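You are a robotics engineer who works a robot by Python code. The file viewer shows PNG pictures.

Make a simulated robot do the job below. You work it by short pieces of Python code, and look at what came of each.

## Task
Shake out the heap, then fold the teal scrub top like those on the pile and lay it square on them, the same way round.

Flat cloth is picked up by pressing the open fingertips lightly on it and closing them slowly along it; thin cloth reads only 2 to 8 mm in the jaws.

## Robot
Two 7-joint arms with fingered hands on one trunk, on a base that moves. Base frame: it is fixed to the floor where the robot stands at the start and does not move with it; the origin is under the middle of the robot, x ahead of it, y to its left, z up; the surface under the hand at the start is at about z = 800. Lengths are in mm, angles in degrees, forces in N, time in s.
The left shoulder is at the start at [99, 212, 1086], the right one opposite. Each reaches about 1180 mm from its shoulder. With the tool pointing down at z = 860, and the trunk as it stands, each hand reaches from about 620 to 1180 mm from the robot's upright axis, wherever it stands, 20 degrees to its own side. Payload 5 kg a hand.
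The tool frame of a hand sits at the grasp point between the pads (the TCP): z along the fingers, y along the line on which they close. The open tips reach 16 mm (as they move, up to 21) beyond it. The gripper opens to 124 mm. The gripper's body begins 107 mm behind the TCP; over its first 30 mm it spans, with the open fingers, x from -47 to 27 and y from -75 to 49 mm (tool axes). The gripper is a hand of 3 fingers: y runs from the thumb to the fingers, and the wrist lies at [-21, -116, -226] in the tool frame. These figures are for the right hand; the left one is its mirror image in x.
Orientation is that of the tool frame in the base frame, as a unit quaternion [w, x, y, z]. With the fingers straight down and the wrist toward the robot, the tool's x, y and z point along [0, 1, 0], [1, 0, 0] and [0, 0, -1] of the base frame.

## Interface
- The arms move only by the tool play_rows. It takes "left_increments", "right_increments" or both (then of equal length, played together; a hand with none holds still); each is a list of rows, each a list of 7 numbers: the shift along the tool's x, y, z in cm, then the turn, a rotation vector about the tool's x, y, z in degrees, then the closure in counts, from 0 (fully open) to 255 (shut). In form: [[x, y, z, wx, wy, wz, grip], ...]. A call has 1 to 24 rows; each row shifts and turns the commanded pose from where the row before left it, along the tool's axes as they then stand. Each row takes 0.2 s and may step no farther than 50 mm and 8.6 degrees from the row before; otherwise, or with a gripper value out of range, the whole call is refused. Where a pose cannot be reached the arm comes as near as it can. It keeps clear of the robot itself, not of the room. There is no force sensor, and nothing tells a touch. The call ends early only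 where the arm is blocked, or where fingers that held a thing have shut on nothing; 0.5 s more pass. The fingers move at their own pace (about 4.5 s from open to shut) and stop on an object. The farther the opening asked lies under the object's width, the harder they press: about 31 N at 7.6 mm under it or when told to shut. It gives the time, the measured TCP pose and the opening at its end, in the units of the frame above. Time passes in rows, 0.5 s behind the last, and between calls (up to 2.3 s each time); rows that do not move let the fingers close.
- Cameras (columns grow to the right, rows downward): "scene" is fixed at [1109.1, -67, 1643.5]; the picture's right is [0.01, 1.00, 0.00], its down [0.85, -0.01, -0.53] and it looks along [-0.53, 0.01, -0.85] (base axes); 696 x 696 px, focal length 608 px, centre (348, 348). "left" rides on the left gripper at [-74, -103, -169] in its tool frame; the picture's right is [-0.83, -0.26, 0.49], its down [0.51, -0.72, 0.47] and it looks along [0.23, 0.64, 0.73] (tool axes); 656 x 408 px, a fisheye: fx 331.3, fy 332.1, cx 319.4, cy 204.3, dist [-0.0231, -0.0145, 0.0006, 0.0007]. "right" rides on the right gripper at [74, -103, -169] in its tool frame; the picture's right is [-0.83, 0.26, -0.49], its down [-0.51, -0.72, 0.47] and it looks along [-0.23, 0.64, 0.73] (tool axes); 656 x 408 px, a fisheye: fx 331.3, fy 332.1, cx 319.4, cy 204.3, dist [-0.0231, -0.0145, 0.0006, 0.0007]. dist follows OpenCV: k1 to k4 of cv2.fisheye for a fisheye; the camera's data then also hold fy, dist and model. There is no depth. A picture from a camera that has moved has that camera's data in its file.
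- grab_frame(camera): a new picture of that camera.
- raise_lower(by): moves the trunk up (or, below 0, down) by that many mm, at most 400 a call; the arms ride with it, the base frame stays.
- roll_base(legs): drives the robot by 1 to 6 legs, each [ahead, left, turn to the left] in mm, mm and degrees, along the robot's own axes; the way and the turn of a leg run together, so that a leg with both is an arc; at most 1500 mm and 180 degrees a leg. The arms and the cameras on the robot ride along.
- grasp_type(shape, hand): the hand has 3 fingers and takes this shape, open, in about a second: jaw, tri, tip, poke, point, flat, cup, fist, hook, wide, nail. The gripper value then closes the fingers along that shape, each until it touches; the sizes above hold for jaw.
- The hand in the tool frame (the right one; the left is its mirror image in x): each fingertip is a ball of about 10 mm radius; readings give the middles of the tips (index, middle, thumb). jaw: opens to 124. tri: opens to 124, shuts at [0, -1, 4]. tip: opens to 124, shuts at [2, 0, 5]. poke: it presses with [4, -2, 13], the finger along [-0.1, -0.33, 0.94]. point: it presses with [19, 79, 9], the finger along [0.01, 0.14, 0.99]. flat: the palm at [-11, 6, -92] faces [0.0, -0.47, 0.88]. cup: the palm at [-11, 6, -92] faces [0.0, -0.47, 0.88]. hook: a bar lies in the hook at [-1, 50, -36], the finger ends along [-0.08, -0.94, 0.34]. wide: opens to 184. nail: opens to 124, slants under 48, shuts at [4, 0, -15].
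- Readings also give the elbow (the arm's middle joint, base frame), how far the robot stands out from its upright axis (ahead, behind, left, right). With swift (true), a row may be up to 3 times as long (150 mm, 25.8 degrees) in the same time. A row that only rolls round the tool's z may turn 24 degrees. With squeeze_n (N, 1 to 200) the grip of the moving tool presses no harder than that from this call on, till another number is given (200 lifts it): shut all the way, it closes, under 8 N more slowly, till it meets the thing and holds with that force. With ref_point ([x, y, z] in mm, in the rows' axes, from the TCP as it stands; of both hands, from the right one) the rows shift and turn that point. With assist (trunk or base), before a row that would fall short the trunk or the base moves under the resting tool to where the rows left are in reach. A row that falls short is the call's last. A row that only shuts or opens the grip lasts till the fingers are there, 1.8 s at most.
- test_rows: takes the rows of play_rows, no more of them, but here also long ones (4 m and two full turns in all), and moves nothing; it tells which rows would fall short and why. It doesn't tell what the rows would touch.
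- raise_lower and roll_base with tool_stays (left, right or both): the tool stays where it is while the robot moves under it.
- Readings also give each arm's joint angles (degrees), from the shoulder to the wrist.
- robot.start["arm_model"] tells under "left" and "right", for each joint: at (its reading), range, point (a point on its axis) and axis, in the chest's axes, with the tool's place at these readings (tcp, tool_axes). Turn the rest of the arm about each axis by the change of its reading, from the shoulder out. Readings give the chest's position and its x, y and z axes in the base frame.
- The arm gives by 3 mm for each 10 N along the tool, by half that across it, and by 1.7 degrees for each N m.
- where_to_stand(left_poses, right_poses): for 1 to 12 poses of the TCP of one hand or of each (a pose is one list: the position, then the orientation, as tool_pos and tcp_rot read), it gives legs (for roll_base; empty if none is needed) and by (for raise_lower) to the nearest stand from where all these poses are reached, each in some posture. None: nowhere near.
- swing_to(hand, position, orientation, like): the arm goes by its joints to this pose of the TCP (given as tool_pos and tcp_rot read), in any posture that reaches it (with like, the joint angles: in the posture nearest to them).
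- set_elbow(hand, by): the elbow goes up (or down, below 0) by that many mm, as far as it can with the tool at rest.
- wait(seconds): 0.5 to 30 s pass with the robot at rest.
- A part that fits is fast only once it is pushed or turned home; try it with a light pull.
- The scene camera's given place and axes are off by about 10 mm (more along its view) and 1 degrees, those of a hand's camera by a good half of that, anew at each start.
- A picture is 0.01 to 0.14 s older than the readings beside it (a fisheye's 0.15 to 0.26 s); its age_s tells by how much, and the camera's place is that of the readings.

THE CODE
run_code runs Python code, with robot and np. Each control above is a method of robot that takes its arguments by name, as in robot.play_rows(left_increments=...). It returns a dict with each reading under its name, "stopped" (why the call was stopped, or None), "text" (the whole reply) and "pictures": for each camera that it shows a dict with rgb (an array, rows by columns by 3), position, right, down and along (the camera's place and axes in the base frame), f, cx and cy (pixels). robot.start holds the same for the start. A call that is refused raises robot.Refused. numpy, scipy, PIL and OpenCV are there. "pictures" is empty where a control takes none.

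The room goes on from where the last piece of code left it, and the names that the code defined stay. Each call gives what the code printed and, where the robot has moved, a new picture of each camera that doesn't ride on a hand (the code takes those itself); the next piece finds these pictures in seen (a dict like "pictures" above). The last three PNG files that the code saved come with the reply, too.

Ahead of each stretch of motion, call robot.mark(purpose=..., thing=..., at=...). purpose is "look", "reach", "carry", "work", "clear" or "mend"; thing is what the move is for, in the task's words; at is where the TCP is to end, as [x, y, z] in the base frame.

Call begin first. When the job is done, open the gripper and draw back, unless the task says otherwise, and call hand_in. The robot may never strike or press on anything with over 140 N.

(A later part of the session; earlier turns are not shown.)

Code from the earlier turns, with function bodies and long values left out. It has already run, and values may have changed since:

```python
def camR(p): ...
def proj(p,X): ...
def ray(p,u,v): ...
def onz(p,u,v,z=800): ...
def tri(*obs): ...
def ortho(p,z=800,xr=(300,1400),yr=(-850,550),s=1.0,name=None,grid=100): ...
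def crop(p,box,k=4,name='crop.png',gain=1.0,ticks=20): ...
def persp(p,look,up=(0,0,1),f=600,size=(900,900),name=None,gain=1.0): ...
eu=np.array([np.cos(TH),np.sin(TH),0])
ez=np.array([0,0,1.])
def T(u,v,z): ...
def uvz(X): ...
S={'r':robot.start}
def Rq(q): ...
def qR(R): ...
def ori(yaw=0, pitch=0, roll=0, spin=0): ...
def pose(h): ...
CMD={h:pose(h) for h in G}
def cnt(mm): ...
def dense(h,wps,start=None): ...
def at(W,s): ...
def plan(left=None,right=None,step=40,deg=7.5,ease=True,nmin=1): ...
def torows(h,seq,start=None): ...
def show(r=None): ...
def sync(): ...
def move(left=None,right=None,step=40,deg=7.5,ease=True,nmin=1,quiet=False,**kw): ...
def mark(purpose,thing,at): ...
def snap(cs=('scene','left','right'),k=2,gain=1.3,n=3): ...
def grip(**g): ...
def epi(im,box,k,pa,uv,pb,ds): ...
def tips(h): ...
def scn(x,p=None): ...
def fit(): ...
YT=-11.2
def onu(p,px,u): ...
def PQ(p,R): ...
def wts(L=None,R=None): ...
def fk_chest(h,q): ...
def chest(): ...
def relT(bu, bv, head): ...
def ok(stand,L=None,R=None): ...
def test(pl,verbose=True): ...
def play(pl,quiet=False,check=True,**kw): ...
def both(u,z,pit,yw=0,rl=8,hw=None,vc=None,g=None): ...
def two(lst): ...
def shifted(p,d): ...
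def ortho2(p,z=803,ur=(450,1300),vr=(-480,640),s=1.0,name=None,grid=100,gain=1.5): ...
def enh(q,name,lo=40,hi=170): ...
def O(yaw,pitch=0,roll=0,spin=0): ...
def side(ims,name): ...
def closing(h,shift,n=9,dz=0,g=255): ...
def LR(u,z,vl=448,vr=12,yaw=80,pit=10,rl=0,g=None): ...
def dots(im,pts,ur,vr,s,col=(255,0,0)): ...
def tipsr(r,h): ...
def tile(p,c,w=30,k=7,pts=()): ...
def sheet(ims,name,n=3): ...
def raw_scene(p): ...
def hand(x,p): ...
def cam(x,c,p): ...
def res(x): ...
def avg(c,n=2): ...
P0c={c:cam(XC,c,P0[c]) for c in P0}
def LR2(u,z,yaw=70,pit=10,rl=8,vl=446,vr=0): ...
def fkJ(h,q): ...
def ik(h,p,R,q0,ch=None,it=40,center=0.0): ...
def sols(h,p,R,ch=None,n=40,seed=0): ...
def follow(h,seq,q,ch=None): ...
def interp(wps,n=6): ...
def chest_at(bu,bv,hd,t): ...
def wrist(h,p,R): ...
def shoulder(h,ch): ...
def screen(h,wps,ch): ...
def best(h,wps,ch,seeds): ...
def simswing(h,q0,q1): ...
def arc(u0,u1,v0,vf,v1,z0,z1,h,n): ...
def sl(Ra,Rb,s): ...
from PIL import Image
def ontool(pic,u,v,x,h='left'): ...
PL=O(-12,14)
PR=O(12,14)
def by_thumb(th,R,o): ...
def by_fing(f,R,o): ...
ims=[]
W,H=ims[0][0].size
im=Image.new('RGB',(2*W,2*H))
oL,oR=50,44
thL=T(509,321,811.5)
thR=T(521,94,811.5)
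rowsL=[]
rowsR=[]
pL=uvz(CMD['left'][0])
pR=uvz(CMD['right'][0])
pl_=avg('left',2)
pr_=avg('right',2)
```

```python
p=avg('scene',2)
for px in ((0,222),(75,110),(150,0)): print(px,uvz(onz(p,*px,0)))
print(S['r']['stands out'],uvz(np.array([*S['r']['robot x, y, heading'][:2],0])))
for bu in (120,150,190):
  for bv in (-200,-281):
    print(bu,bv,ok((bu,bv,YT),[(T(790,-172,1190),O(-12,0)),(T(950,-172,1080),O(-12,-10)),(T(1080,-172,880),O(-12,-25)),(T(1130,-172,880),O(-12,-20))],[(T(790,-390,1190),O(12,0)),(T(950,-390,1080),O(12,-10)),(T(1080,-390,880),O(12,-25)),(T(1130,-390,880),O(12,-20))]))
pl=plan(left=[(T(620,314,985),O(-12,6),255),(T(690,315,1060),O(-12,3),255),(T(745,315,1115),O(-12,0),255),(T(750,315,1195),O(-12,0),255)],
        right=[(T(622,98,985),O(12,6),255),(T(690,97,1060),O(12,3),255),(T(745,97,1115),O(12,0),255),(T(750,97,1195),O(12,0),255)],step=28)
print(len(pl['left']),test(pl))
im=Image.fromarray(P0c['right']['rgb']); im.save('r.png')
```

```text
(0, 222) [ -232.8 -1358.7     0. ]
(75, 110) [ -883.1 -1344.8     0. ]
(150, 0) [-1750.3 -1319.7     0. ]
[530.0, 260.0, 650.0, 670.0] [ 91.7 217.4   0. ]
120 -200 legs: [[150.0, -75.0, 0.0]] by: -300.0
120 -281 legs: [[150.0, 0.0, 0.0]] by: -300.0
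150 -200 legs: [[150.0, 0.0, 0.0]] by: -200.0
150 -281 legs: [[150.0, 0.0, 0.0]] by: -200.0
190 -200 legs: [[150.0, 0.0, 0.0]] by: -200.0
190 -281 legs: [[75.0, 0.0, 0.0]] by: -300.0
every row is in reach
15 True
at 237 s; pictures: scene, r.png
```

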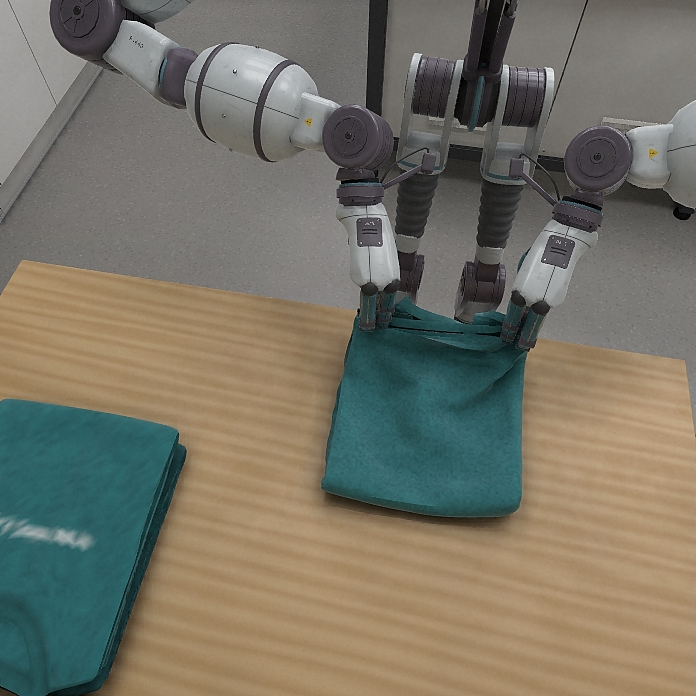

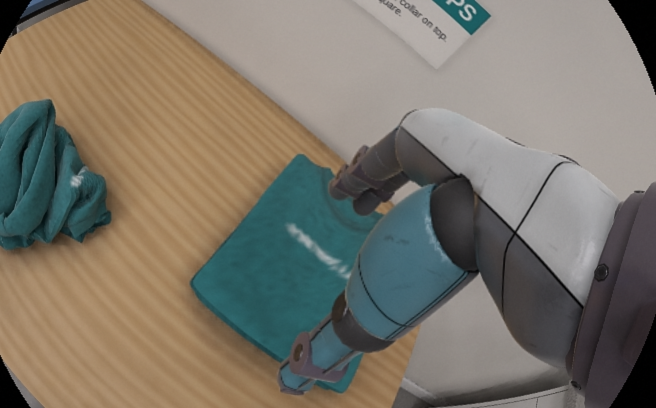

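```python
print('right foot',uvz(onz(pl_,963/1.5,335/1.5,0)),'left foot',uvz(onz(pr_,76/1.5,447/1.5,0)))
def both_at(u,z,pit,yw=12): return [(T(u,-172,z),O(-yw,pit))],[(T(u,-390,z),O(yw,pit))]
for bu in (150,200,240,280):
    out=[]
    for a in ((790,1190,0),(800,1160,0),(800,1160,-10),(1060,885,0),(1060,885,-10),(1060,885,-20),(1110,885,0),(1110,885,-10)):
        t_=ok((bu,-281,YT),*both_at(*a)); out.append((a,'ok' if t_.startswith('legs: [] by: 0') else t_[6:]))
    print(bu,out)
print([k for k in robot.start.keys()])
print(robot.start['text'][:1500])
```

```text
right foot [ 550.9 -491.2    0. ] left foot [559.5 553.7   0. ]
150 [((790, 1190, 0), 'ok'), ((800, 1160, 0), 'ok'), ((800, 1160, -10), 'ok'), ((1060, 885, 0), '[] by: -200.0'), ((1060, 885, -10), '[[75.0, 0.0, 0.0]] by: -100.0'), ((1060, 885, -20), '[[75.0, 0.0, 0.0]] by: -200.0'), ((1110, 885, 0), '[[75.0, 0.0, 0.0]] by: -100.0'), ((1110, 885, -10), '[[75.0, 0.0, 0.0]] by: -200.0')]
200 [((790, 1190, 0), 'ok'), ((800, 1160, 0), 'ok'), ((800, 1160, -10), 'ok'), ((1060, 885, 0), '[] by: -100.0'), ((1060, 885, -10), '[] by: -100.0'), ((1060, 885, -20), '[[75.0, 0.0, 0.0]] by: -100.0'), ((1110, 885, 0), '[] by: -200.0'), ((1110, 885, -10), '[[75.0, 0.0, 0.0]] by: -100.0')]
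240 [((790, 1190, 0), 'ok'), ((800, 1160, 0), 'ok'), ((800, 1160, -10), 'ok'), ((1060, 885, 0), '[] by: -100.0'), ((1060, 885, -10), '[] by: -100.0'), ((1060, 885, -20), '[] by: -100.0'), ((1110, 885, 0), '[] by: -100.0'), ((1110, 885, -10), '[] by: -200.0')]
280 [((790, 1190, 0), 'ok'), ((800, 1160, 0), 'ok'), ((800, 1160, -10), 'ok'), ((1060, 885, 0), 'ok'), ((1060, 885, -10), 'ok'), ((1060, 885, -20), '[] by: -100.0'), ((1110, 885, 0), '[] by: -100.0'), ((1110, 885, -10), '[] by: -100.0')]
['stopped', 'text', 'time_s', 'left_tool_pos', 'left_tcp_rot', 'left_opening', 'left_shape', 'left_fingertips', 'left_joint angles', 'left_elbow', 'right_tool_pos', 'right_tcp_rot', 'right_opening', 'right_shape', 'right_fingertips', 'right_joint angles', 'right_elbow', 'trunk travel left (down, up)', 'robot x, y, heading', 'stands out', 'chest position', 'chest axes', 'pictures', 'arm_model']
time_s: 0.0
left_tool_pos: [634.7, 254.4, 1133.8]
left_tcp_rot: [0.0, 0.705, 0.709, -0.002]
left_opening: 123.9
left_shape: jaw
left_fingertips: [[-8.8, 71.8, 4.4], [16.9, 71.5, 4.8], [0.4, -72.1, 1.8]]
left_joint angles: [139.5, 63.1, -66.6, 122.6, 82.4, -97.4, 57.2]
left_elbow: [335.1, 624.1, 1155.9]
right_tool_pos: [712.2, -363.9, 1105.0]
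right_tcp_rot: [0.002, 0.706, 0.708, -0.001]
right_opening: 123.7
right_shape: jaw
right_fingertips: [[9.0, 70.6, 4.1], [-16.2, 72.3, 4.2], [0.3, -72.5, 2.1]]
right_joint angles: [17.1, 121.4, 32.2, 111.2, 97.2, -58.5, 41.6]
right_elbow: [215.0, -609.8, 1327.0]
trunk travel left (down, up): [-274.0, 289.0]
robot x, y, heading: [0.5, 1.7, 0.1]
stands out: [810.0, 300.0, 710.0, 710.0]
chest position: [83.1, 0.2, 1097.7]
chest axes: [[0.8071, 0.0, -0.5904], [0.0, 1.0, 0.0], [0.5904, 0.0, 0.8071]]
at 237 s; pictures: scene
```

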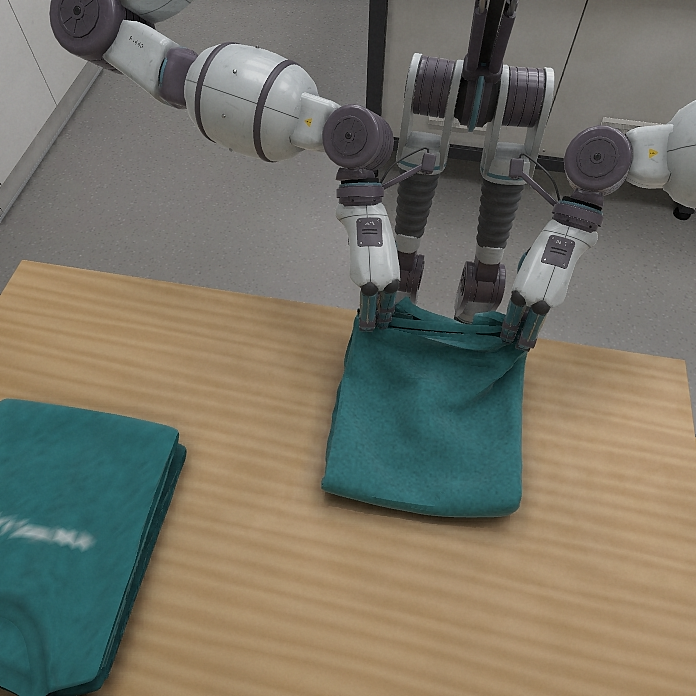

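```python
for bu in (300,320,340,355):
    out=[]
    for a in ((790,1190,0),(800,1160,0),(800,1160,-10),(1060,885,-10),(1060,885,-20),(1075,885,-30),(1110,885,0),(1110,885,-10),(1130,885,-10)):
        t_=ok((bu,-255,YT),*both_at(*a)); out.append((a,'ok' if t_.startswith('legs: [] by: 0') else t_[6:]))
    print(bu,out)
```

```text
300 [((790, 1190, 0), 'ok'), ((800, 1160, 0), 'ok'), ((800, 1160, -10), 'ok'), ((1060, 885, -10), 'ok'), ((1060, 885, -20), '[] by: -100.0'), ((1075, 885, -30), '[] by: -100.0'), ((1110, 885, 0), 'ok'), ((1110, 885, -10), '[] by: -100.0'), ((1130, 885, -10), '[] by: -100.0')]
320 [((790, 1190, 0), '[[-75.0, 0.0, 0.0]] by: 0.0'), ((800, 1160, 0), 'ok'), ((800, 1160, -10), 'ok'), ((1060, 885, -10), 'ok'), ((1060, 885, -20), 'ok'), ((1075, 885, -30), '[] by: -100.0'), ((1110, 885, 0), 'ok'), ((1110, 885, -10), '[] by: -100.0'), ((1130, 885, -10), '[] by: -100.0')]
340 [((790, 1190, 0), '[[-75.0, 0.0, 0.0]] by: 0.0'), ((800, 1160, 0), '[[-75.0, 0.0, 0.0]] by: 0.0'), ((800, 1160, -10), 'ok'), ((1060, 885, -10), 'ok'), ((1060, 885, -20), 'ok'), ((1075, 885, -30), '[] by: -100.0'), ((1110, 885, 0), 'ok'), ((1110, 885, -10), 'ok'), ((1130, 885, -10), '[] by: -100.0')]
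355 [((790, 1190, 0), '[[-75.0, 0.0, 0.0]] by: 0.0'), ((800, 1160, 0), '[[-75.0, 0.0, 0.0]] by: 0.0'), ((800, 1160, -10), 'ok'), ((1060, 885, -10), 'ok'), ((1060, 885, -20), 'ok'), ((1075, 885, -30), '[] by: -100.0'), ((1110, 885, 0), 'ok'), ((1110, 885, -10), 'ok'), ((1130, 885, -10), 'ok')]
at 237 s; pictures: scene
```

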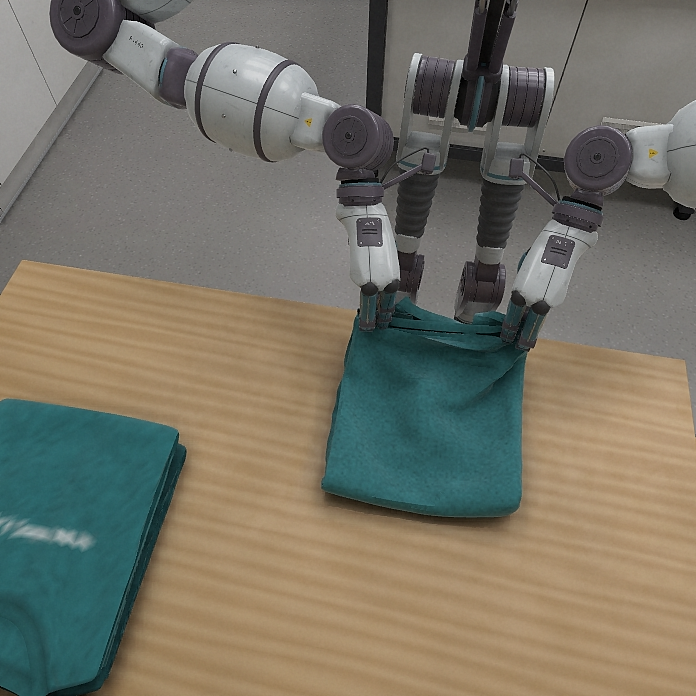

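```python
def HP(u,z,pit,c=206,hw=109,yw=12,g=255): return (T(u,c+hw,z),O(-yw,pit),g),(T(u,c-hw,z),O(yw,pit),g)
def seq(L): 
    a=[HP(*x) for x in L]; return dict(left=[x[0] for x in a],right=[x[1] for x in a])
lift=[(590,980,4,206,108),(585,1090,-5),(565,1190,-12)]
pl=plan(**seq(lift),step=28); print(len(pl['left']),test(pl))
du=-250
lay=[(810+du,1150,-12),(880+du,1115,-14),(980+du,1030,-18),(1040+du,940,-20),(1065+du,890,-20),(1110+du,890,-8),(1100+du,980,0)]
pl2=plan(**seq(lift+lay),step=40); print(test(pl2))
```

```text
every row is in reach
12 True
every row is in reach
True
at 237 s; pictures: scene
```

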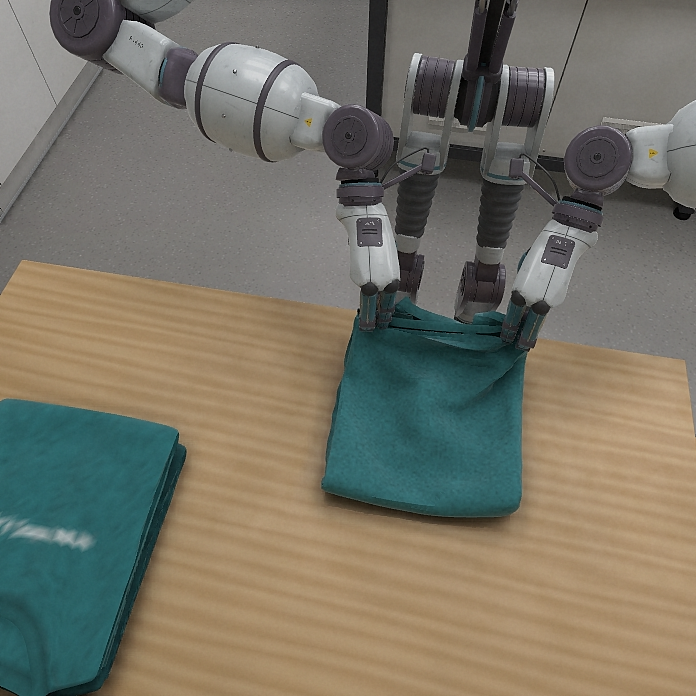

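```python
mark('carry','teal scrub top: lift the folded top',T(565,315,1190))
lift=[(598,980,4,206,108),(595,1085,-5),(565,1190,-12)]
play(plan(**seq(lift),step=24))
p=avg('scene',2); pl_=avg('left',2); pr_=avg('right',2)
crop(pl_,(0,0,656,408),1.5,'l.png',1.3,0);crop(pr_,(0,0,656,408),1.5,'r.png',1.3,0)
crop(p,(310,140,590,420),3.5,'c.png',1.4)
```

```text
left [ 614.5  198.4 1190.3] uvz [ 564.3  314.  1190.3] err [-0.9 -0.9  0.3] 0.2 open 0.0 q [117.2, 52.1, -99.4, 136.6, 76.8, -78.0, 75.1] elb [562.9, 686.7, 1463.0]
right [ 572.3  -13.1 1189.7] uvz [ 563.9   98.3 1189.7] err [-0.8  1.5 -0.3] 0.2 open 0.0 q [78.5, 49.6, -56.4, 136.7, 69.4, -102.0, 64.4] elb [349.1, -416.0, 1270.0]
t 240.7 stopped None chest [128.2, 196.9, 1373.5] [-553.0, 11.0]
at 241 s; pictures: scene, l.png, r.png, c.png
```

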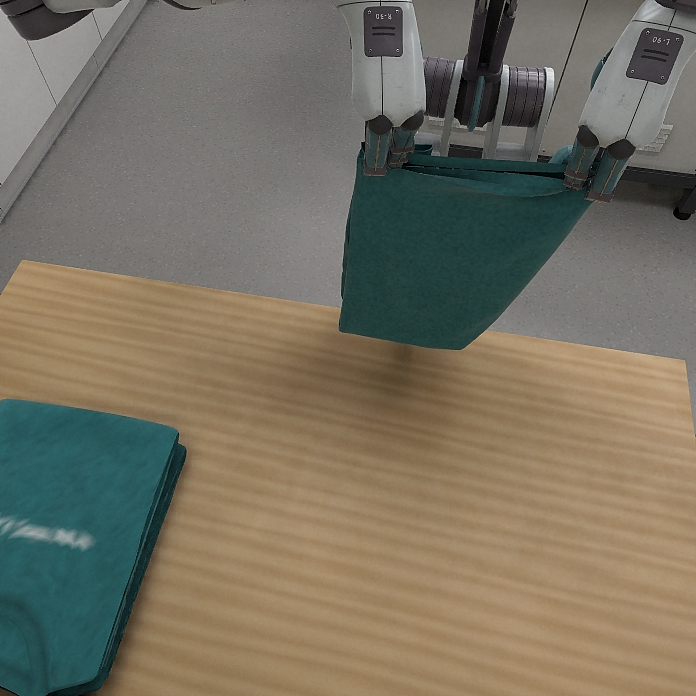

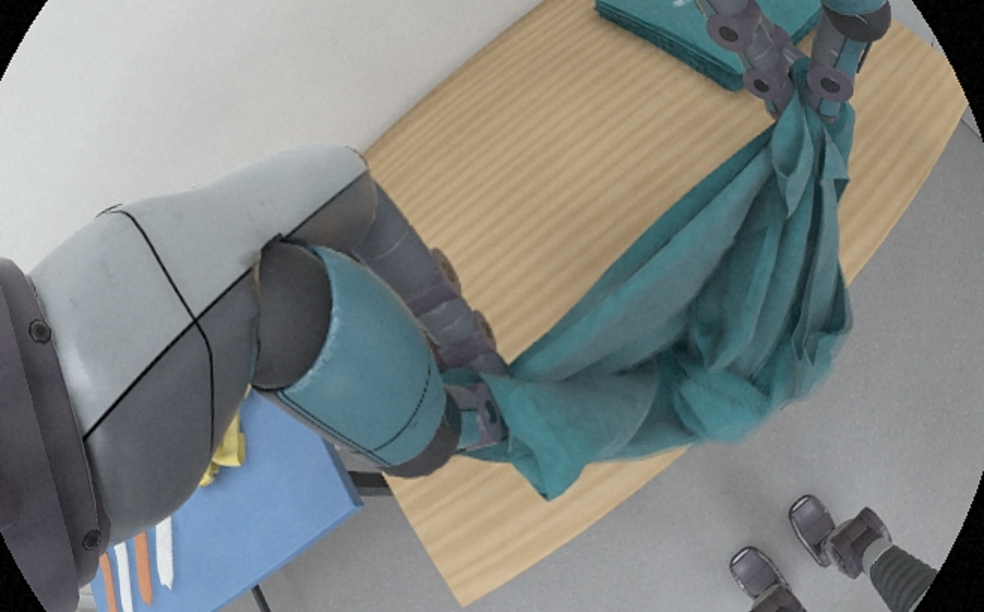

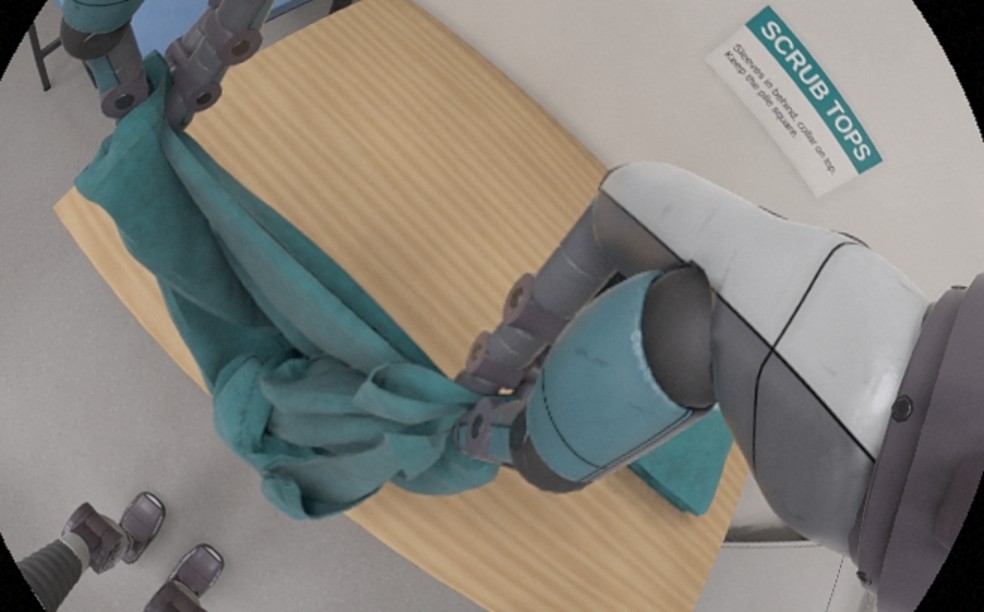

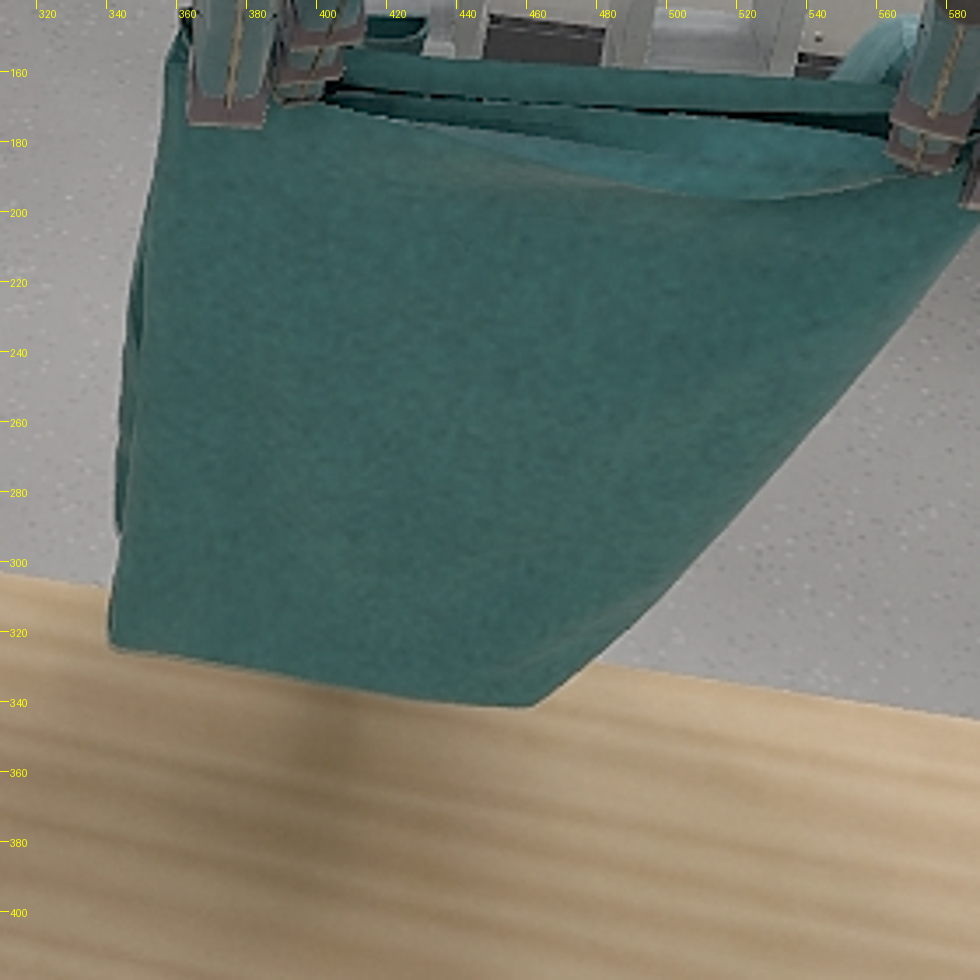

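```python
pl_=avg('left',4); pr_=avg('right',4)
crop(pl_,(320,30,600,350),3.4,'l.png',1.3,20); crop(pr_,(40,30,350,360),3.3,'r.png',1.3,20)
def onu(pic,x,y,u):
    o=np.asarray(pic['position']); d=ray(pic,x,y); t=(u-o@eu)/(d@eu); return uvz(o+d*t)
for u in (550,570,590): print(u,onu(p,340,324,u),onu(p,461,341,u))
```

```text
550 [550.   44.2 820.7] [550.  242.2 821.3]
570 [570.   47.9 850.6] [570.  238.7 851.2]
590 [590.   51.6 880.5] [590.  235.3 881. ]
at 243 s; pictures: l.png, r.png
```

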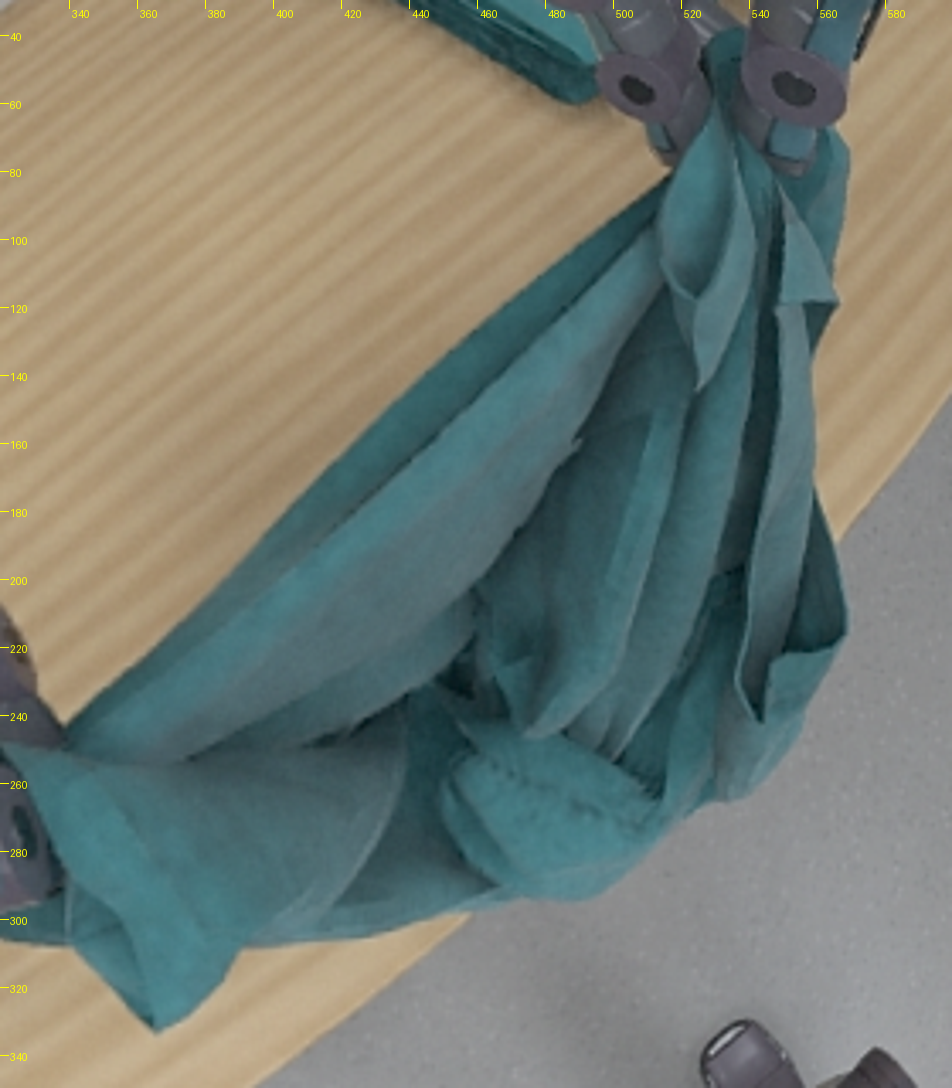

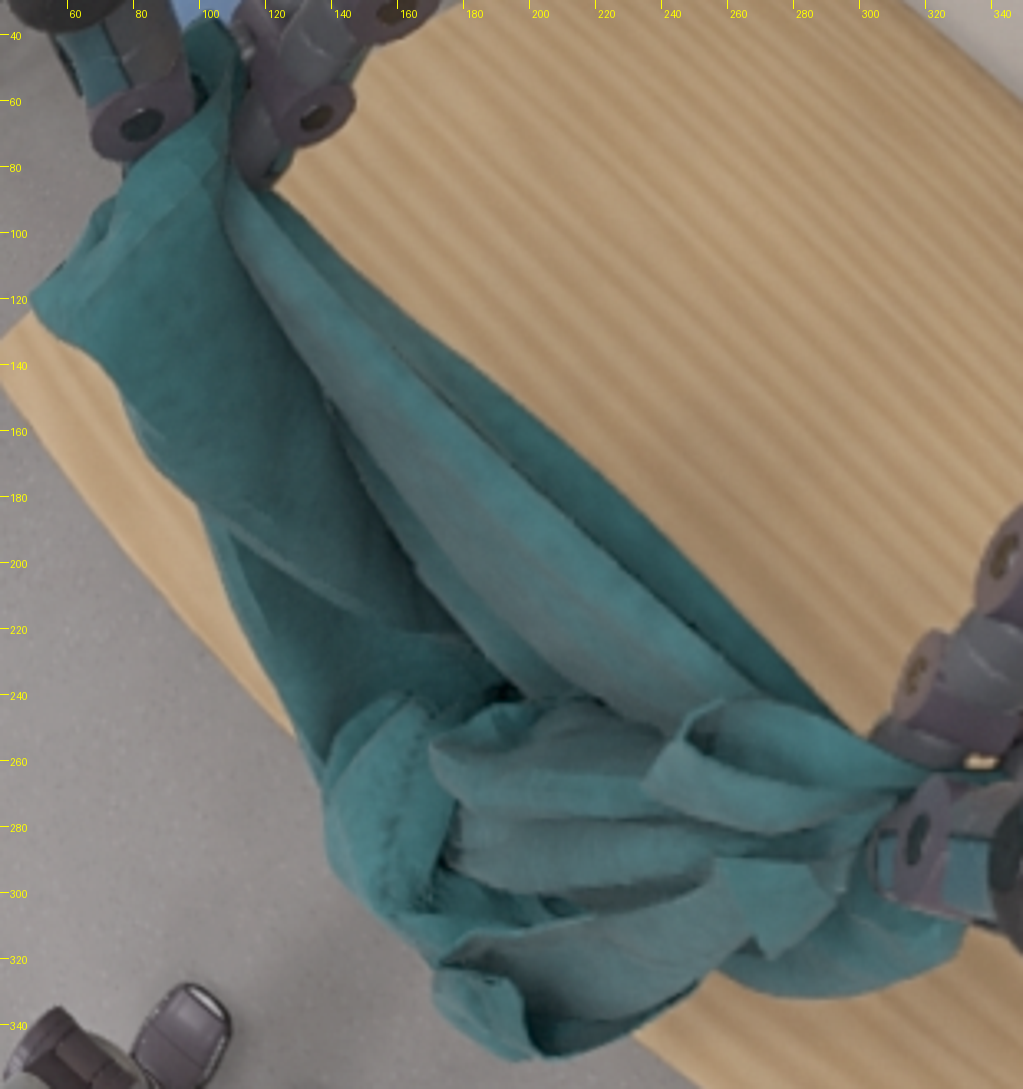

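```python
def tq(a,b): 
    X,e=tri((pl_,*a),(pr_,*b)); return uvz(X),e
print('neckL a',tq((543,241),(172,323)),tq((543,241),(200,349)),tq((568,215),(200,349)))
print('neckR',tq((566,118),(271,320)),tq((549,118),(256,291)))
print('bulge',tq((450,262),(160,242)),tq((480,268),(172,275)),tq((495,293),(140,290)))
print('sleeve tip',tq((475,246),(170,255)))
print('flap corner',tq((365,333),(49,120)))
for z,pit,u in ((1215,-16,570),(1230,-20,570),(1230,-14,590)):
    print(z,test(plan(**seq([(u,z,pit)]))))
```

```text
neckL a (array([ 473.6,  149.8, 1022.4]), [3.4, 3.4]) (array([466.3,  83.6, 815.2]), [8.0, 8.0]) (array([ 471.2,  111.6, 1033.8]), [3.5, 3.5])
neckR (array([ 523.7,   98.3, 1147.2]), [2.2, 2.2]) (array([ 529.8,  123.1, 1167. ]), [2.2, 2.2])
bulge (array([547.4, 234.1, 899.9]), [3.7, 3.7]) (array([524.4, 196. , 799.4]), [3.1, 3.1]) (array([471.4, 212.6, 883.5]), [0.7, 0.7])
sleeve tip (array([532.6, 202.5, 971.3]), [1.3, 1.3])
flap corner (array([ 509.3,  318.4, 1174.6]), [1.6, 1.6])
every row is in reach
1215 True
every row is in reach
1230 True
every row is in reach
1230 True
at 243 s; pictures: scene
```

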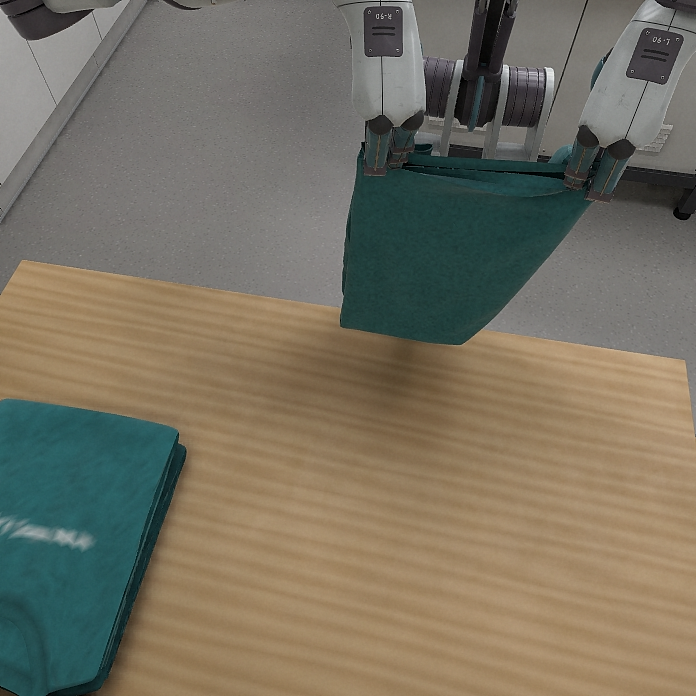

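```python
mark('mend','teal scrub top: lay it down to take up the slipped left shoulder',T(945,315,836))
r=robot.roll_base(legs=[[85,0,0]]); S['r']=r; sync(); print(r['robot x, y, heading'],uvz(CMD['left'][0]),uvz(CMD['right'][0]))
lay=[(662,1120,-12),(710,1085,-13),(800,1040,-15),(880,960,-17),(930,880,-18),(950,838,-18)]
pl=plan(**seq(lay),step=26); print(len(pl['left']))
play(pl)
p=avg('scene',2); pl_=avg('left',2); pr_=avg('right',2)
crop(pl_,(0,0,656,408),1.5,'l.png',1.3,0);crop(pr_,(0,0,656,408),1.5,'r.png',1.3,0)
ortho2(p,822,(450,1100),(-100,500),1.7,'o.png',50)
```

```text
[217.7, 175.4, -11.6] [ 649.6  314.  1191.6] [ 649.3   98.  1191.2]
20
left [992.6 124.2 838. ] uvz [949.6 314.6 838. ] err [-0.5 -0.3 -0. ] 0.3 open 0.0 q [88.6, 27.8, -108.4, 73.8, 72.5, -50.2, 44.2] elb [732.3, 486.9, 1277.2]
right [951.4 -89.5 839. ] uvz [950.7  97.  839. ] err [ 0.7 -0.1  1. ] 0.5 open 0.0 q [66.2, 28.7, -69.1, 74.0, 51.7, -68.5, 31.3] elb [513.0, -301.9, 1142.2]
t 250.0 stopped None chest [211.3, 180.0, 1373.2] [-553.0, 10.0]
at 250 s; pictures: scene, l.png, r.png, o.png
```

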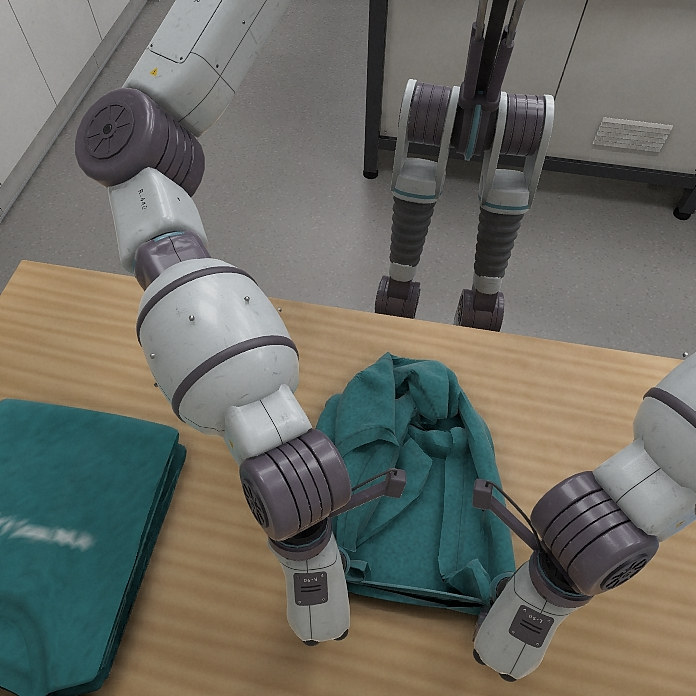

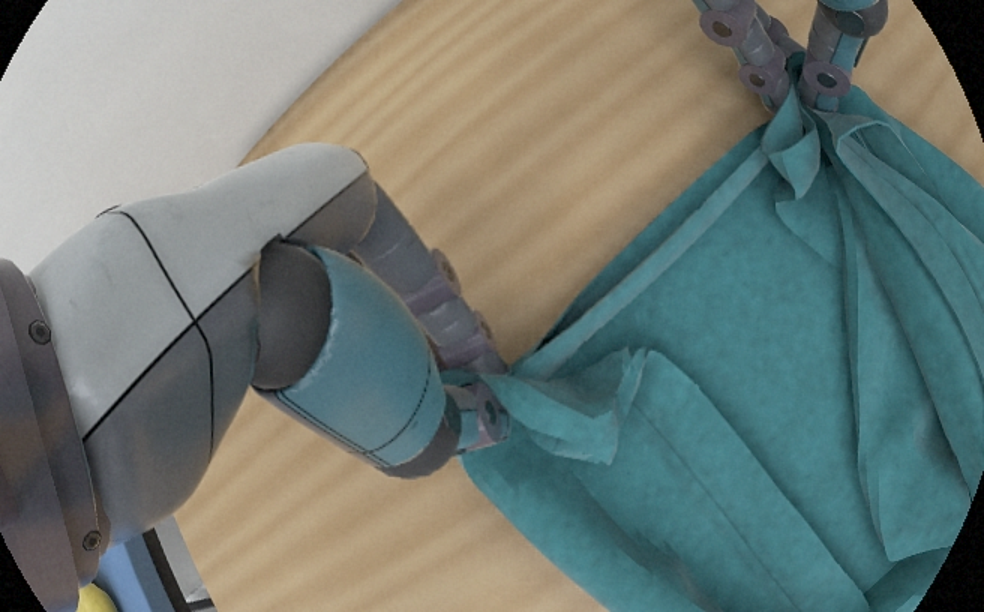

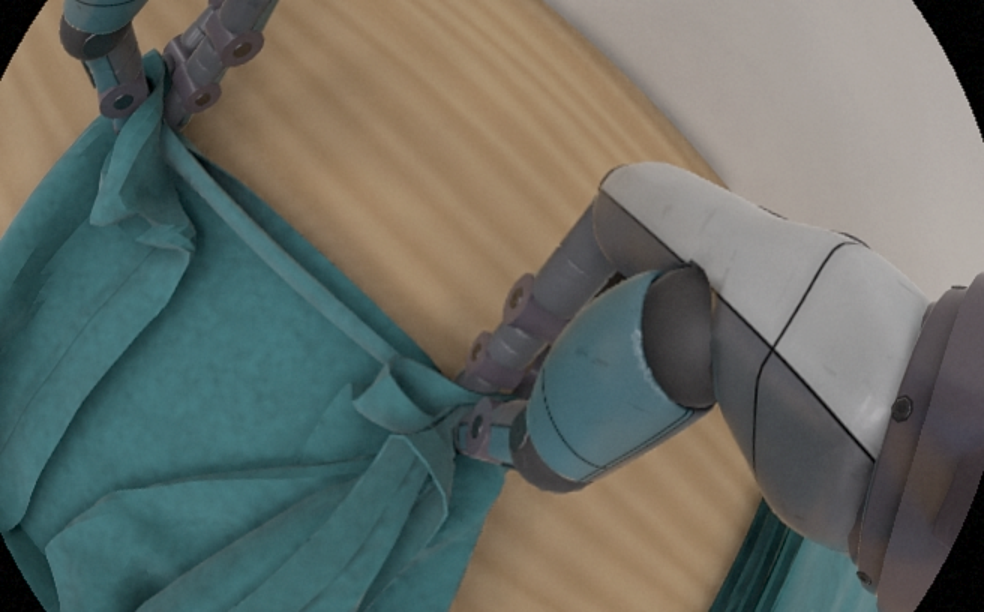

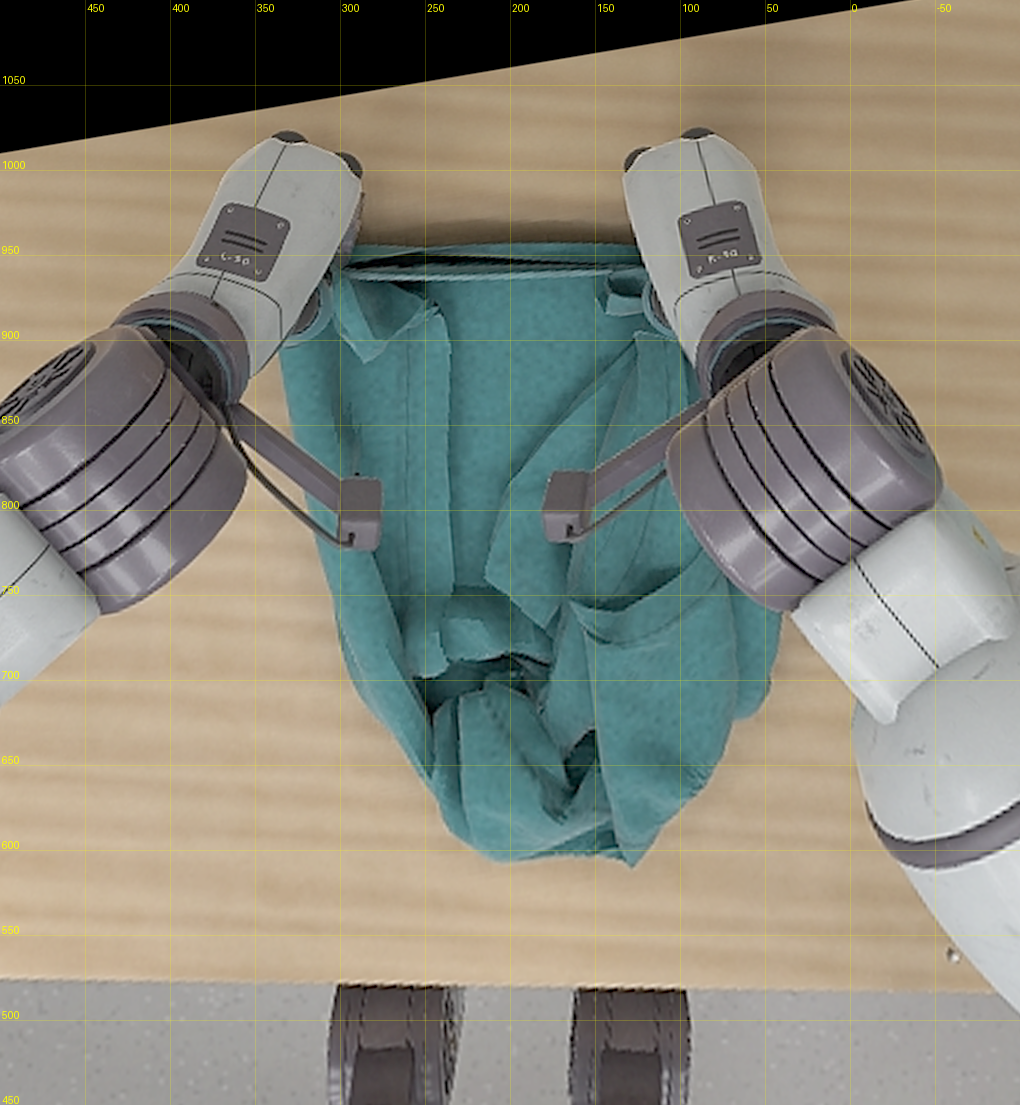

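```python
p=avg('scene',6)
crop(p,(315,340,515,540),5.5,'c.png',1.6,10)
```

```text
at 250 s; pictures: c.png
```

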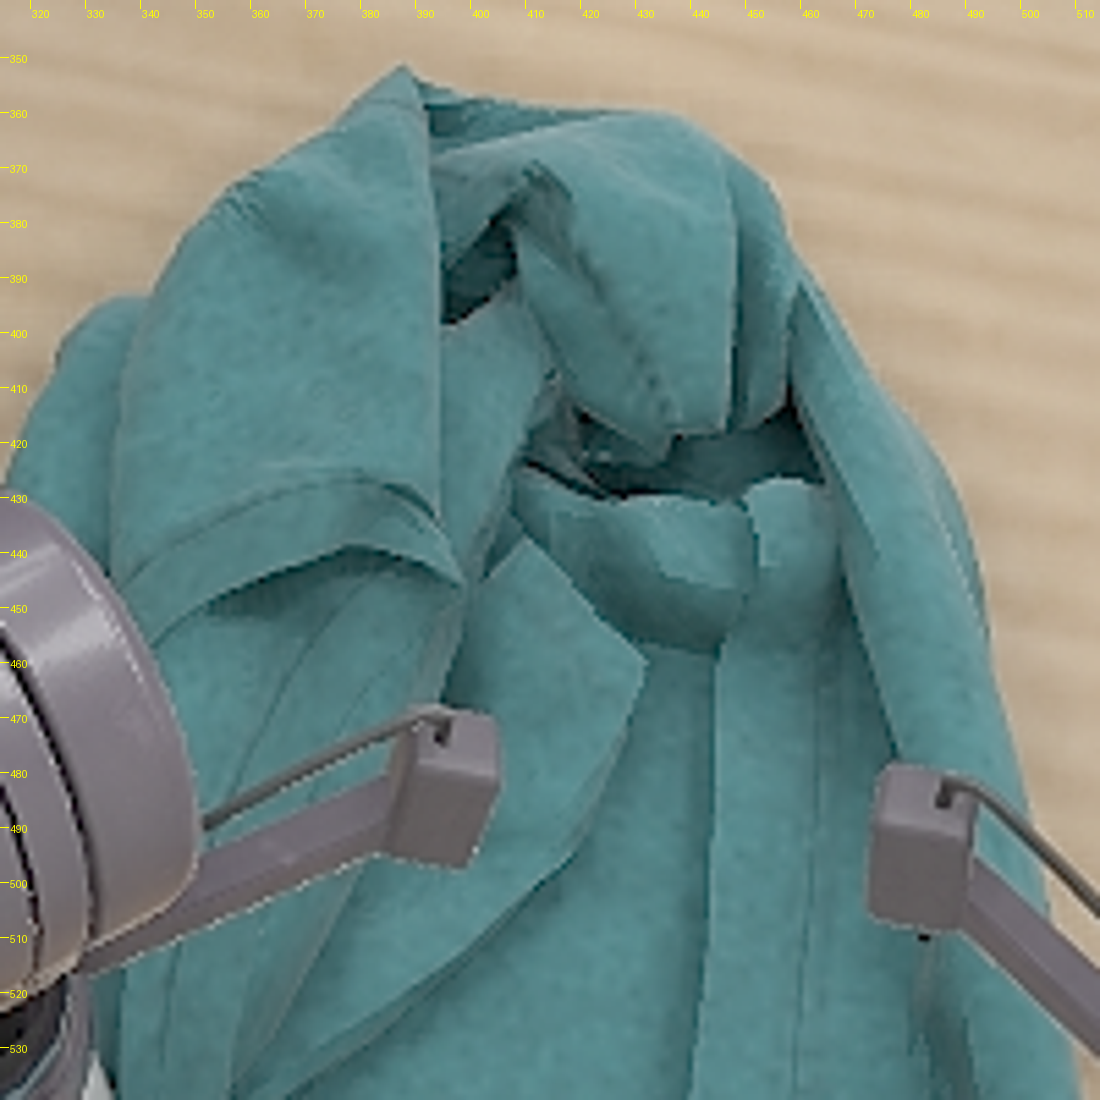

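```python
for z in (830,845,860): print(z,[uvz(onz(p,*px,z)) for px in ((398,445),(394,420),(388,352),(410,438),(432,459))])
g=cnt(30)
for yw in (30,45,60):
    pl=plan(left=[(T(962,316,842),O(-12,-18),g),(T(965,318,900),O(-12,-10),g),(T(850,260,960),O(15,0),g),(T(735,165,930),O(yw,0),g),(T(735,165,850),O(yw,0),g),
      (T(770,200,980),O(yw*.6,0),255),(T(870,240,950),O(0,-5),255),(T(930,280,880),O(-12,-10),255),(T(950,300,845),O(-15,-10),255)])
    print(yw,test(pl))
```

```text
830 [array([749.4, 164. , 830. ]), array([711.1, 153.3, 830. ]), array([595.9, 129.1, 830. ]), array([735.7, 179.8, 830. ]), array([762.5, 214.2, 830. ])]
845 [array([755.9, 163.7, 845. ]), array([718.3, 153.2, 845. ]), array([605.3, 129.4, 845. ]), array([742.4, 179.2, 845. ]), array([768.7, 213. , 845. ])]
860 [array([762.4, 163.3, 860. ]), array([725.5, 153.1, 860. ]), array([614.6, 129.8, 860. ]), array([749.2, 178.6, 860. ]), array([775. , 211.8, 860. ])]
every row is in reach
30 True
every row is in reach
45 True
left hand would fall short: row 7 (row 7: the arm would meet the other arm; short by 62.0 mm and 2.0 degrees; another posture of the arm reaches the last pose; with assist the robot looks for a place from which the rows are in reach)
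60 False
at 250 s; pictures: scene
```

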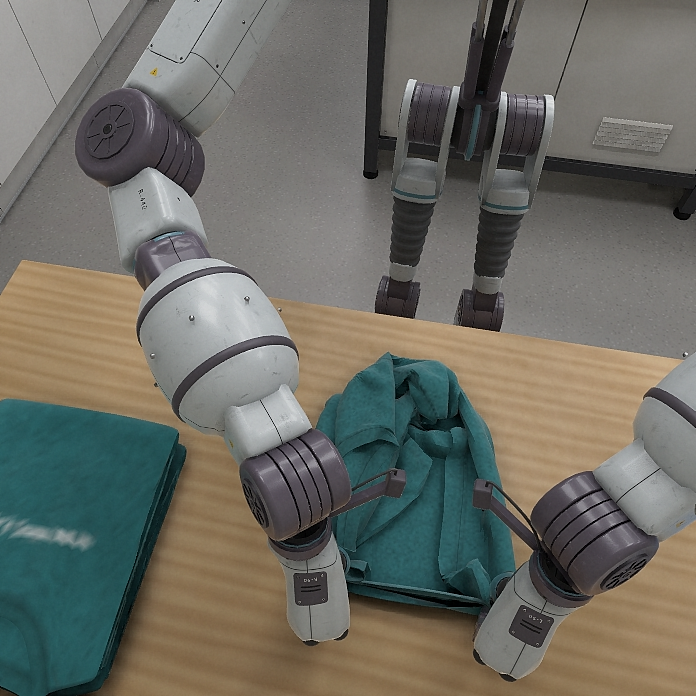

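```python
mark('mend','teal scrub top: take up the slipped left shoulder',T(735,172,925))
g=cnt(30); RL=CMD['left'][1]
play({'left':[(T(952+2.4*i,315,837-0.8*i),RL,g) for i in range(1,6)]},quiet=True)
move(left=[(T(972,317,870),O(-12,-14),g),(T(940,305,940),O(-5,-6),g),(T(850,260,960),O(15,0),g)],step=35)
pa=avg('left',3); ps1=avg('scene',3)
move(left=[(T(770,195,950),O(38,0),g),(T(738,172,925),O(45,0),g)],step=35)
pb=avg('left',3); p=avg('scene',3); pr_=avg('right',2)
crop(pa,(0,0,656,408),1.5,'a.png',1.3,0);crop(pb,(0,0,656,408),1.5,'l.png',1.3,0)
crop(ps1,(300,330,560,640),3.3,'c.png',1.6,20)
```

```text
left [883.3  90.  960. ] uvz [849.  259.9 960. ] err [-1.   0.1  0. ] 0.4 open 29.6 q [94.1, 32.5, -106.8, 108.5, 41.4, -78.4, 102.8] elb [729.0, 524.0, 1321.0]
right [951.5 -89.5 838.8] uvz [950.8  97.  838.8] err [ 0.8 -0.1  0.8] 0.4 open 0.0 q [66.2, 28.7, -69.1, 74.0, 51.7, -68.5, 31.3] elb [513.0, -301.9, 1142.2]
t 254.5 stopped None chest [211.5, 180.0, 1373.2] [-553.0, 10.0]
left [756.4  25.3 925.1] uvz [737.1 171.7 925.1] err [-1.  -0.1  0.1] 0.3 open 29.6 q [87.9, 16.8, -105.8, 108.9, 49.8, -105.0, 140.7] elb [741.2, 395.9, 1268.0]
right [951.5 -89.2 838.7] uvz [950.7  97.3 838.7] err [0.8 0.2 0.7] 0.3 open 0.0 q [66.1, 28.7, -69.1, 74.0, 51.7, -68.5, 31.3] elb [513.0, -301.9, 1142.2]
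t 256.4 stopped None chest [211.5, 180.2, 1373.2] [-553.0, 10.0]
at 257 s; pictures: scene, a.png, l.png, c.png
```

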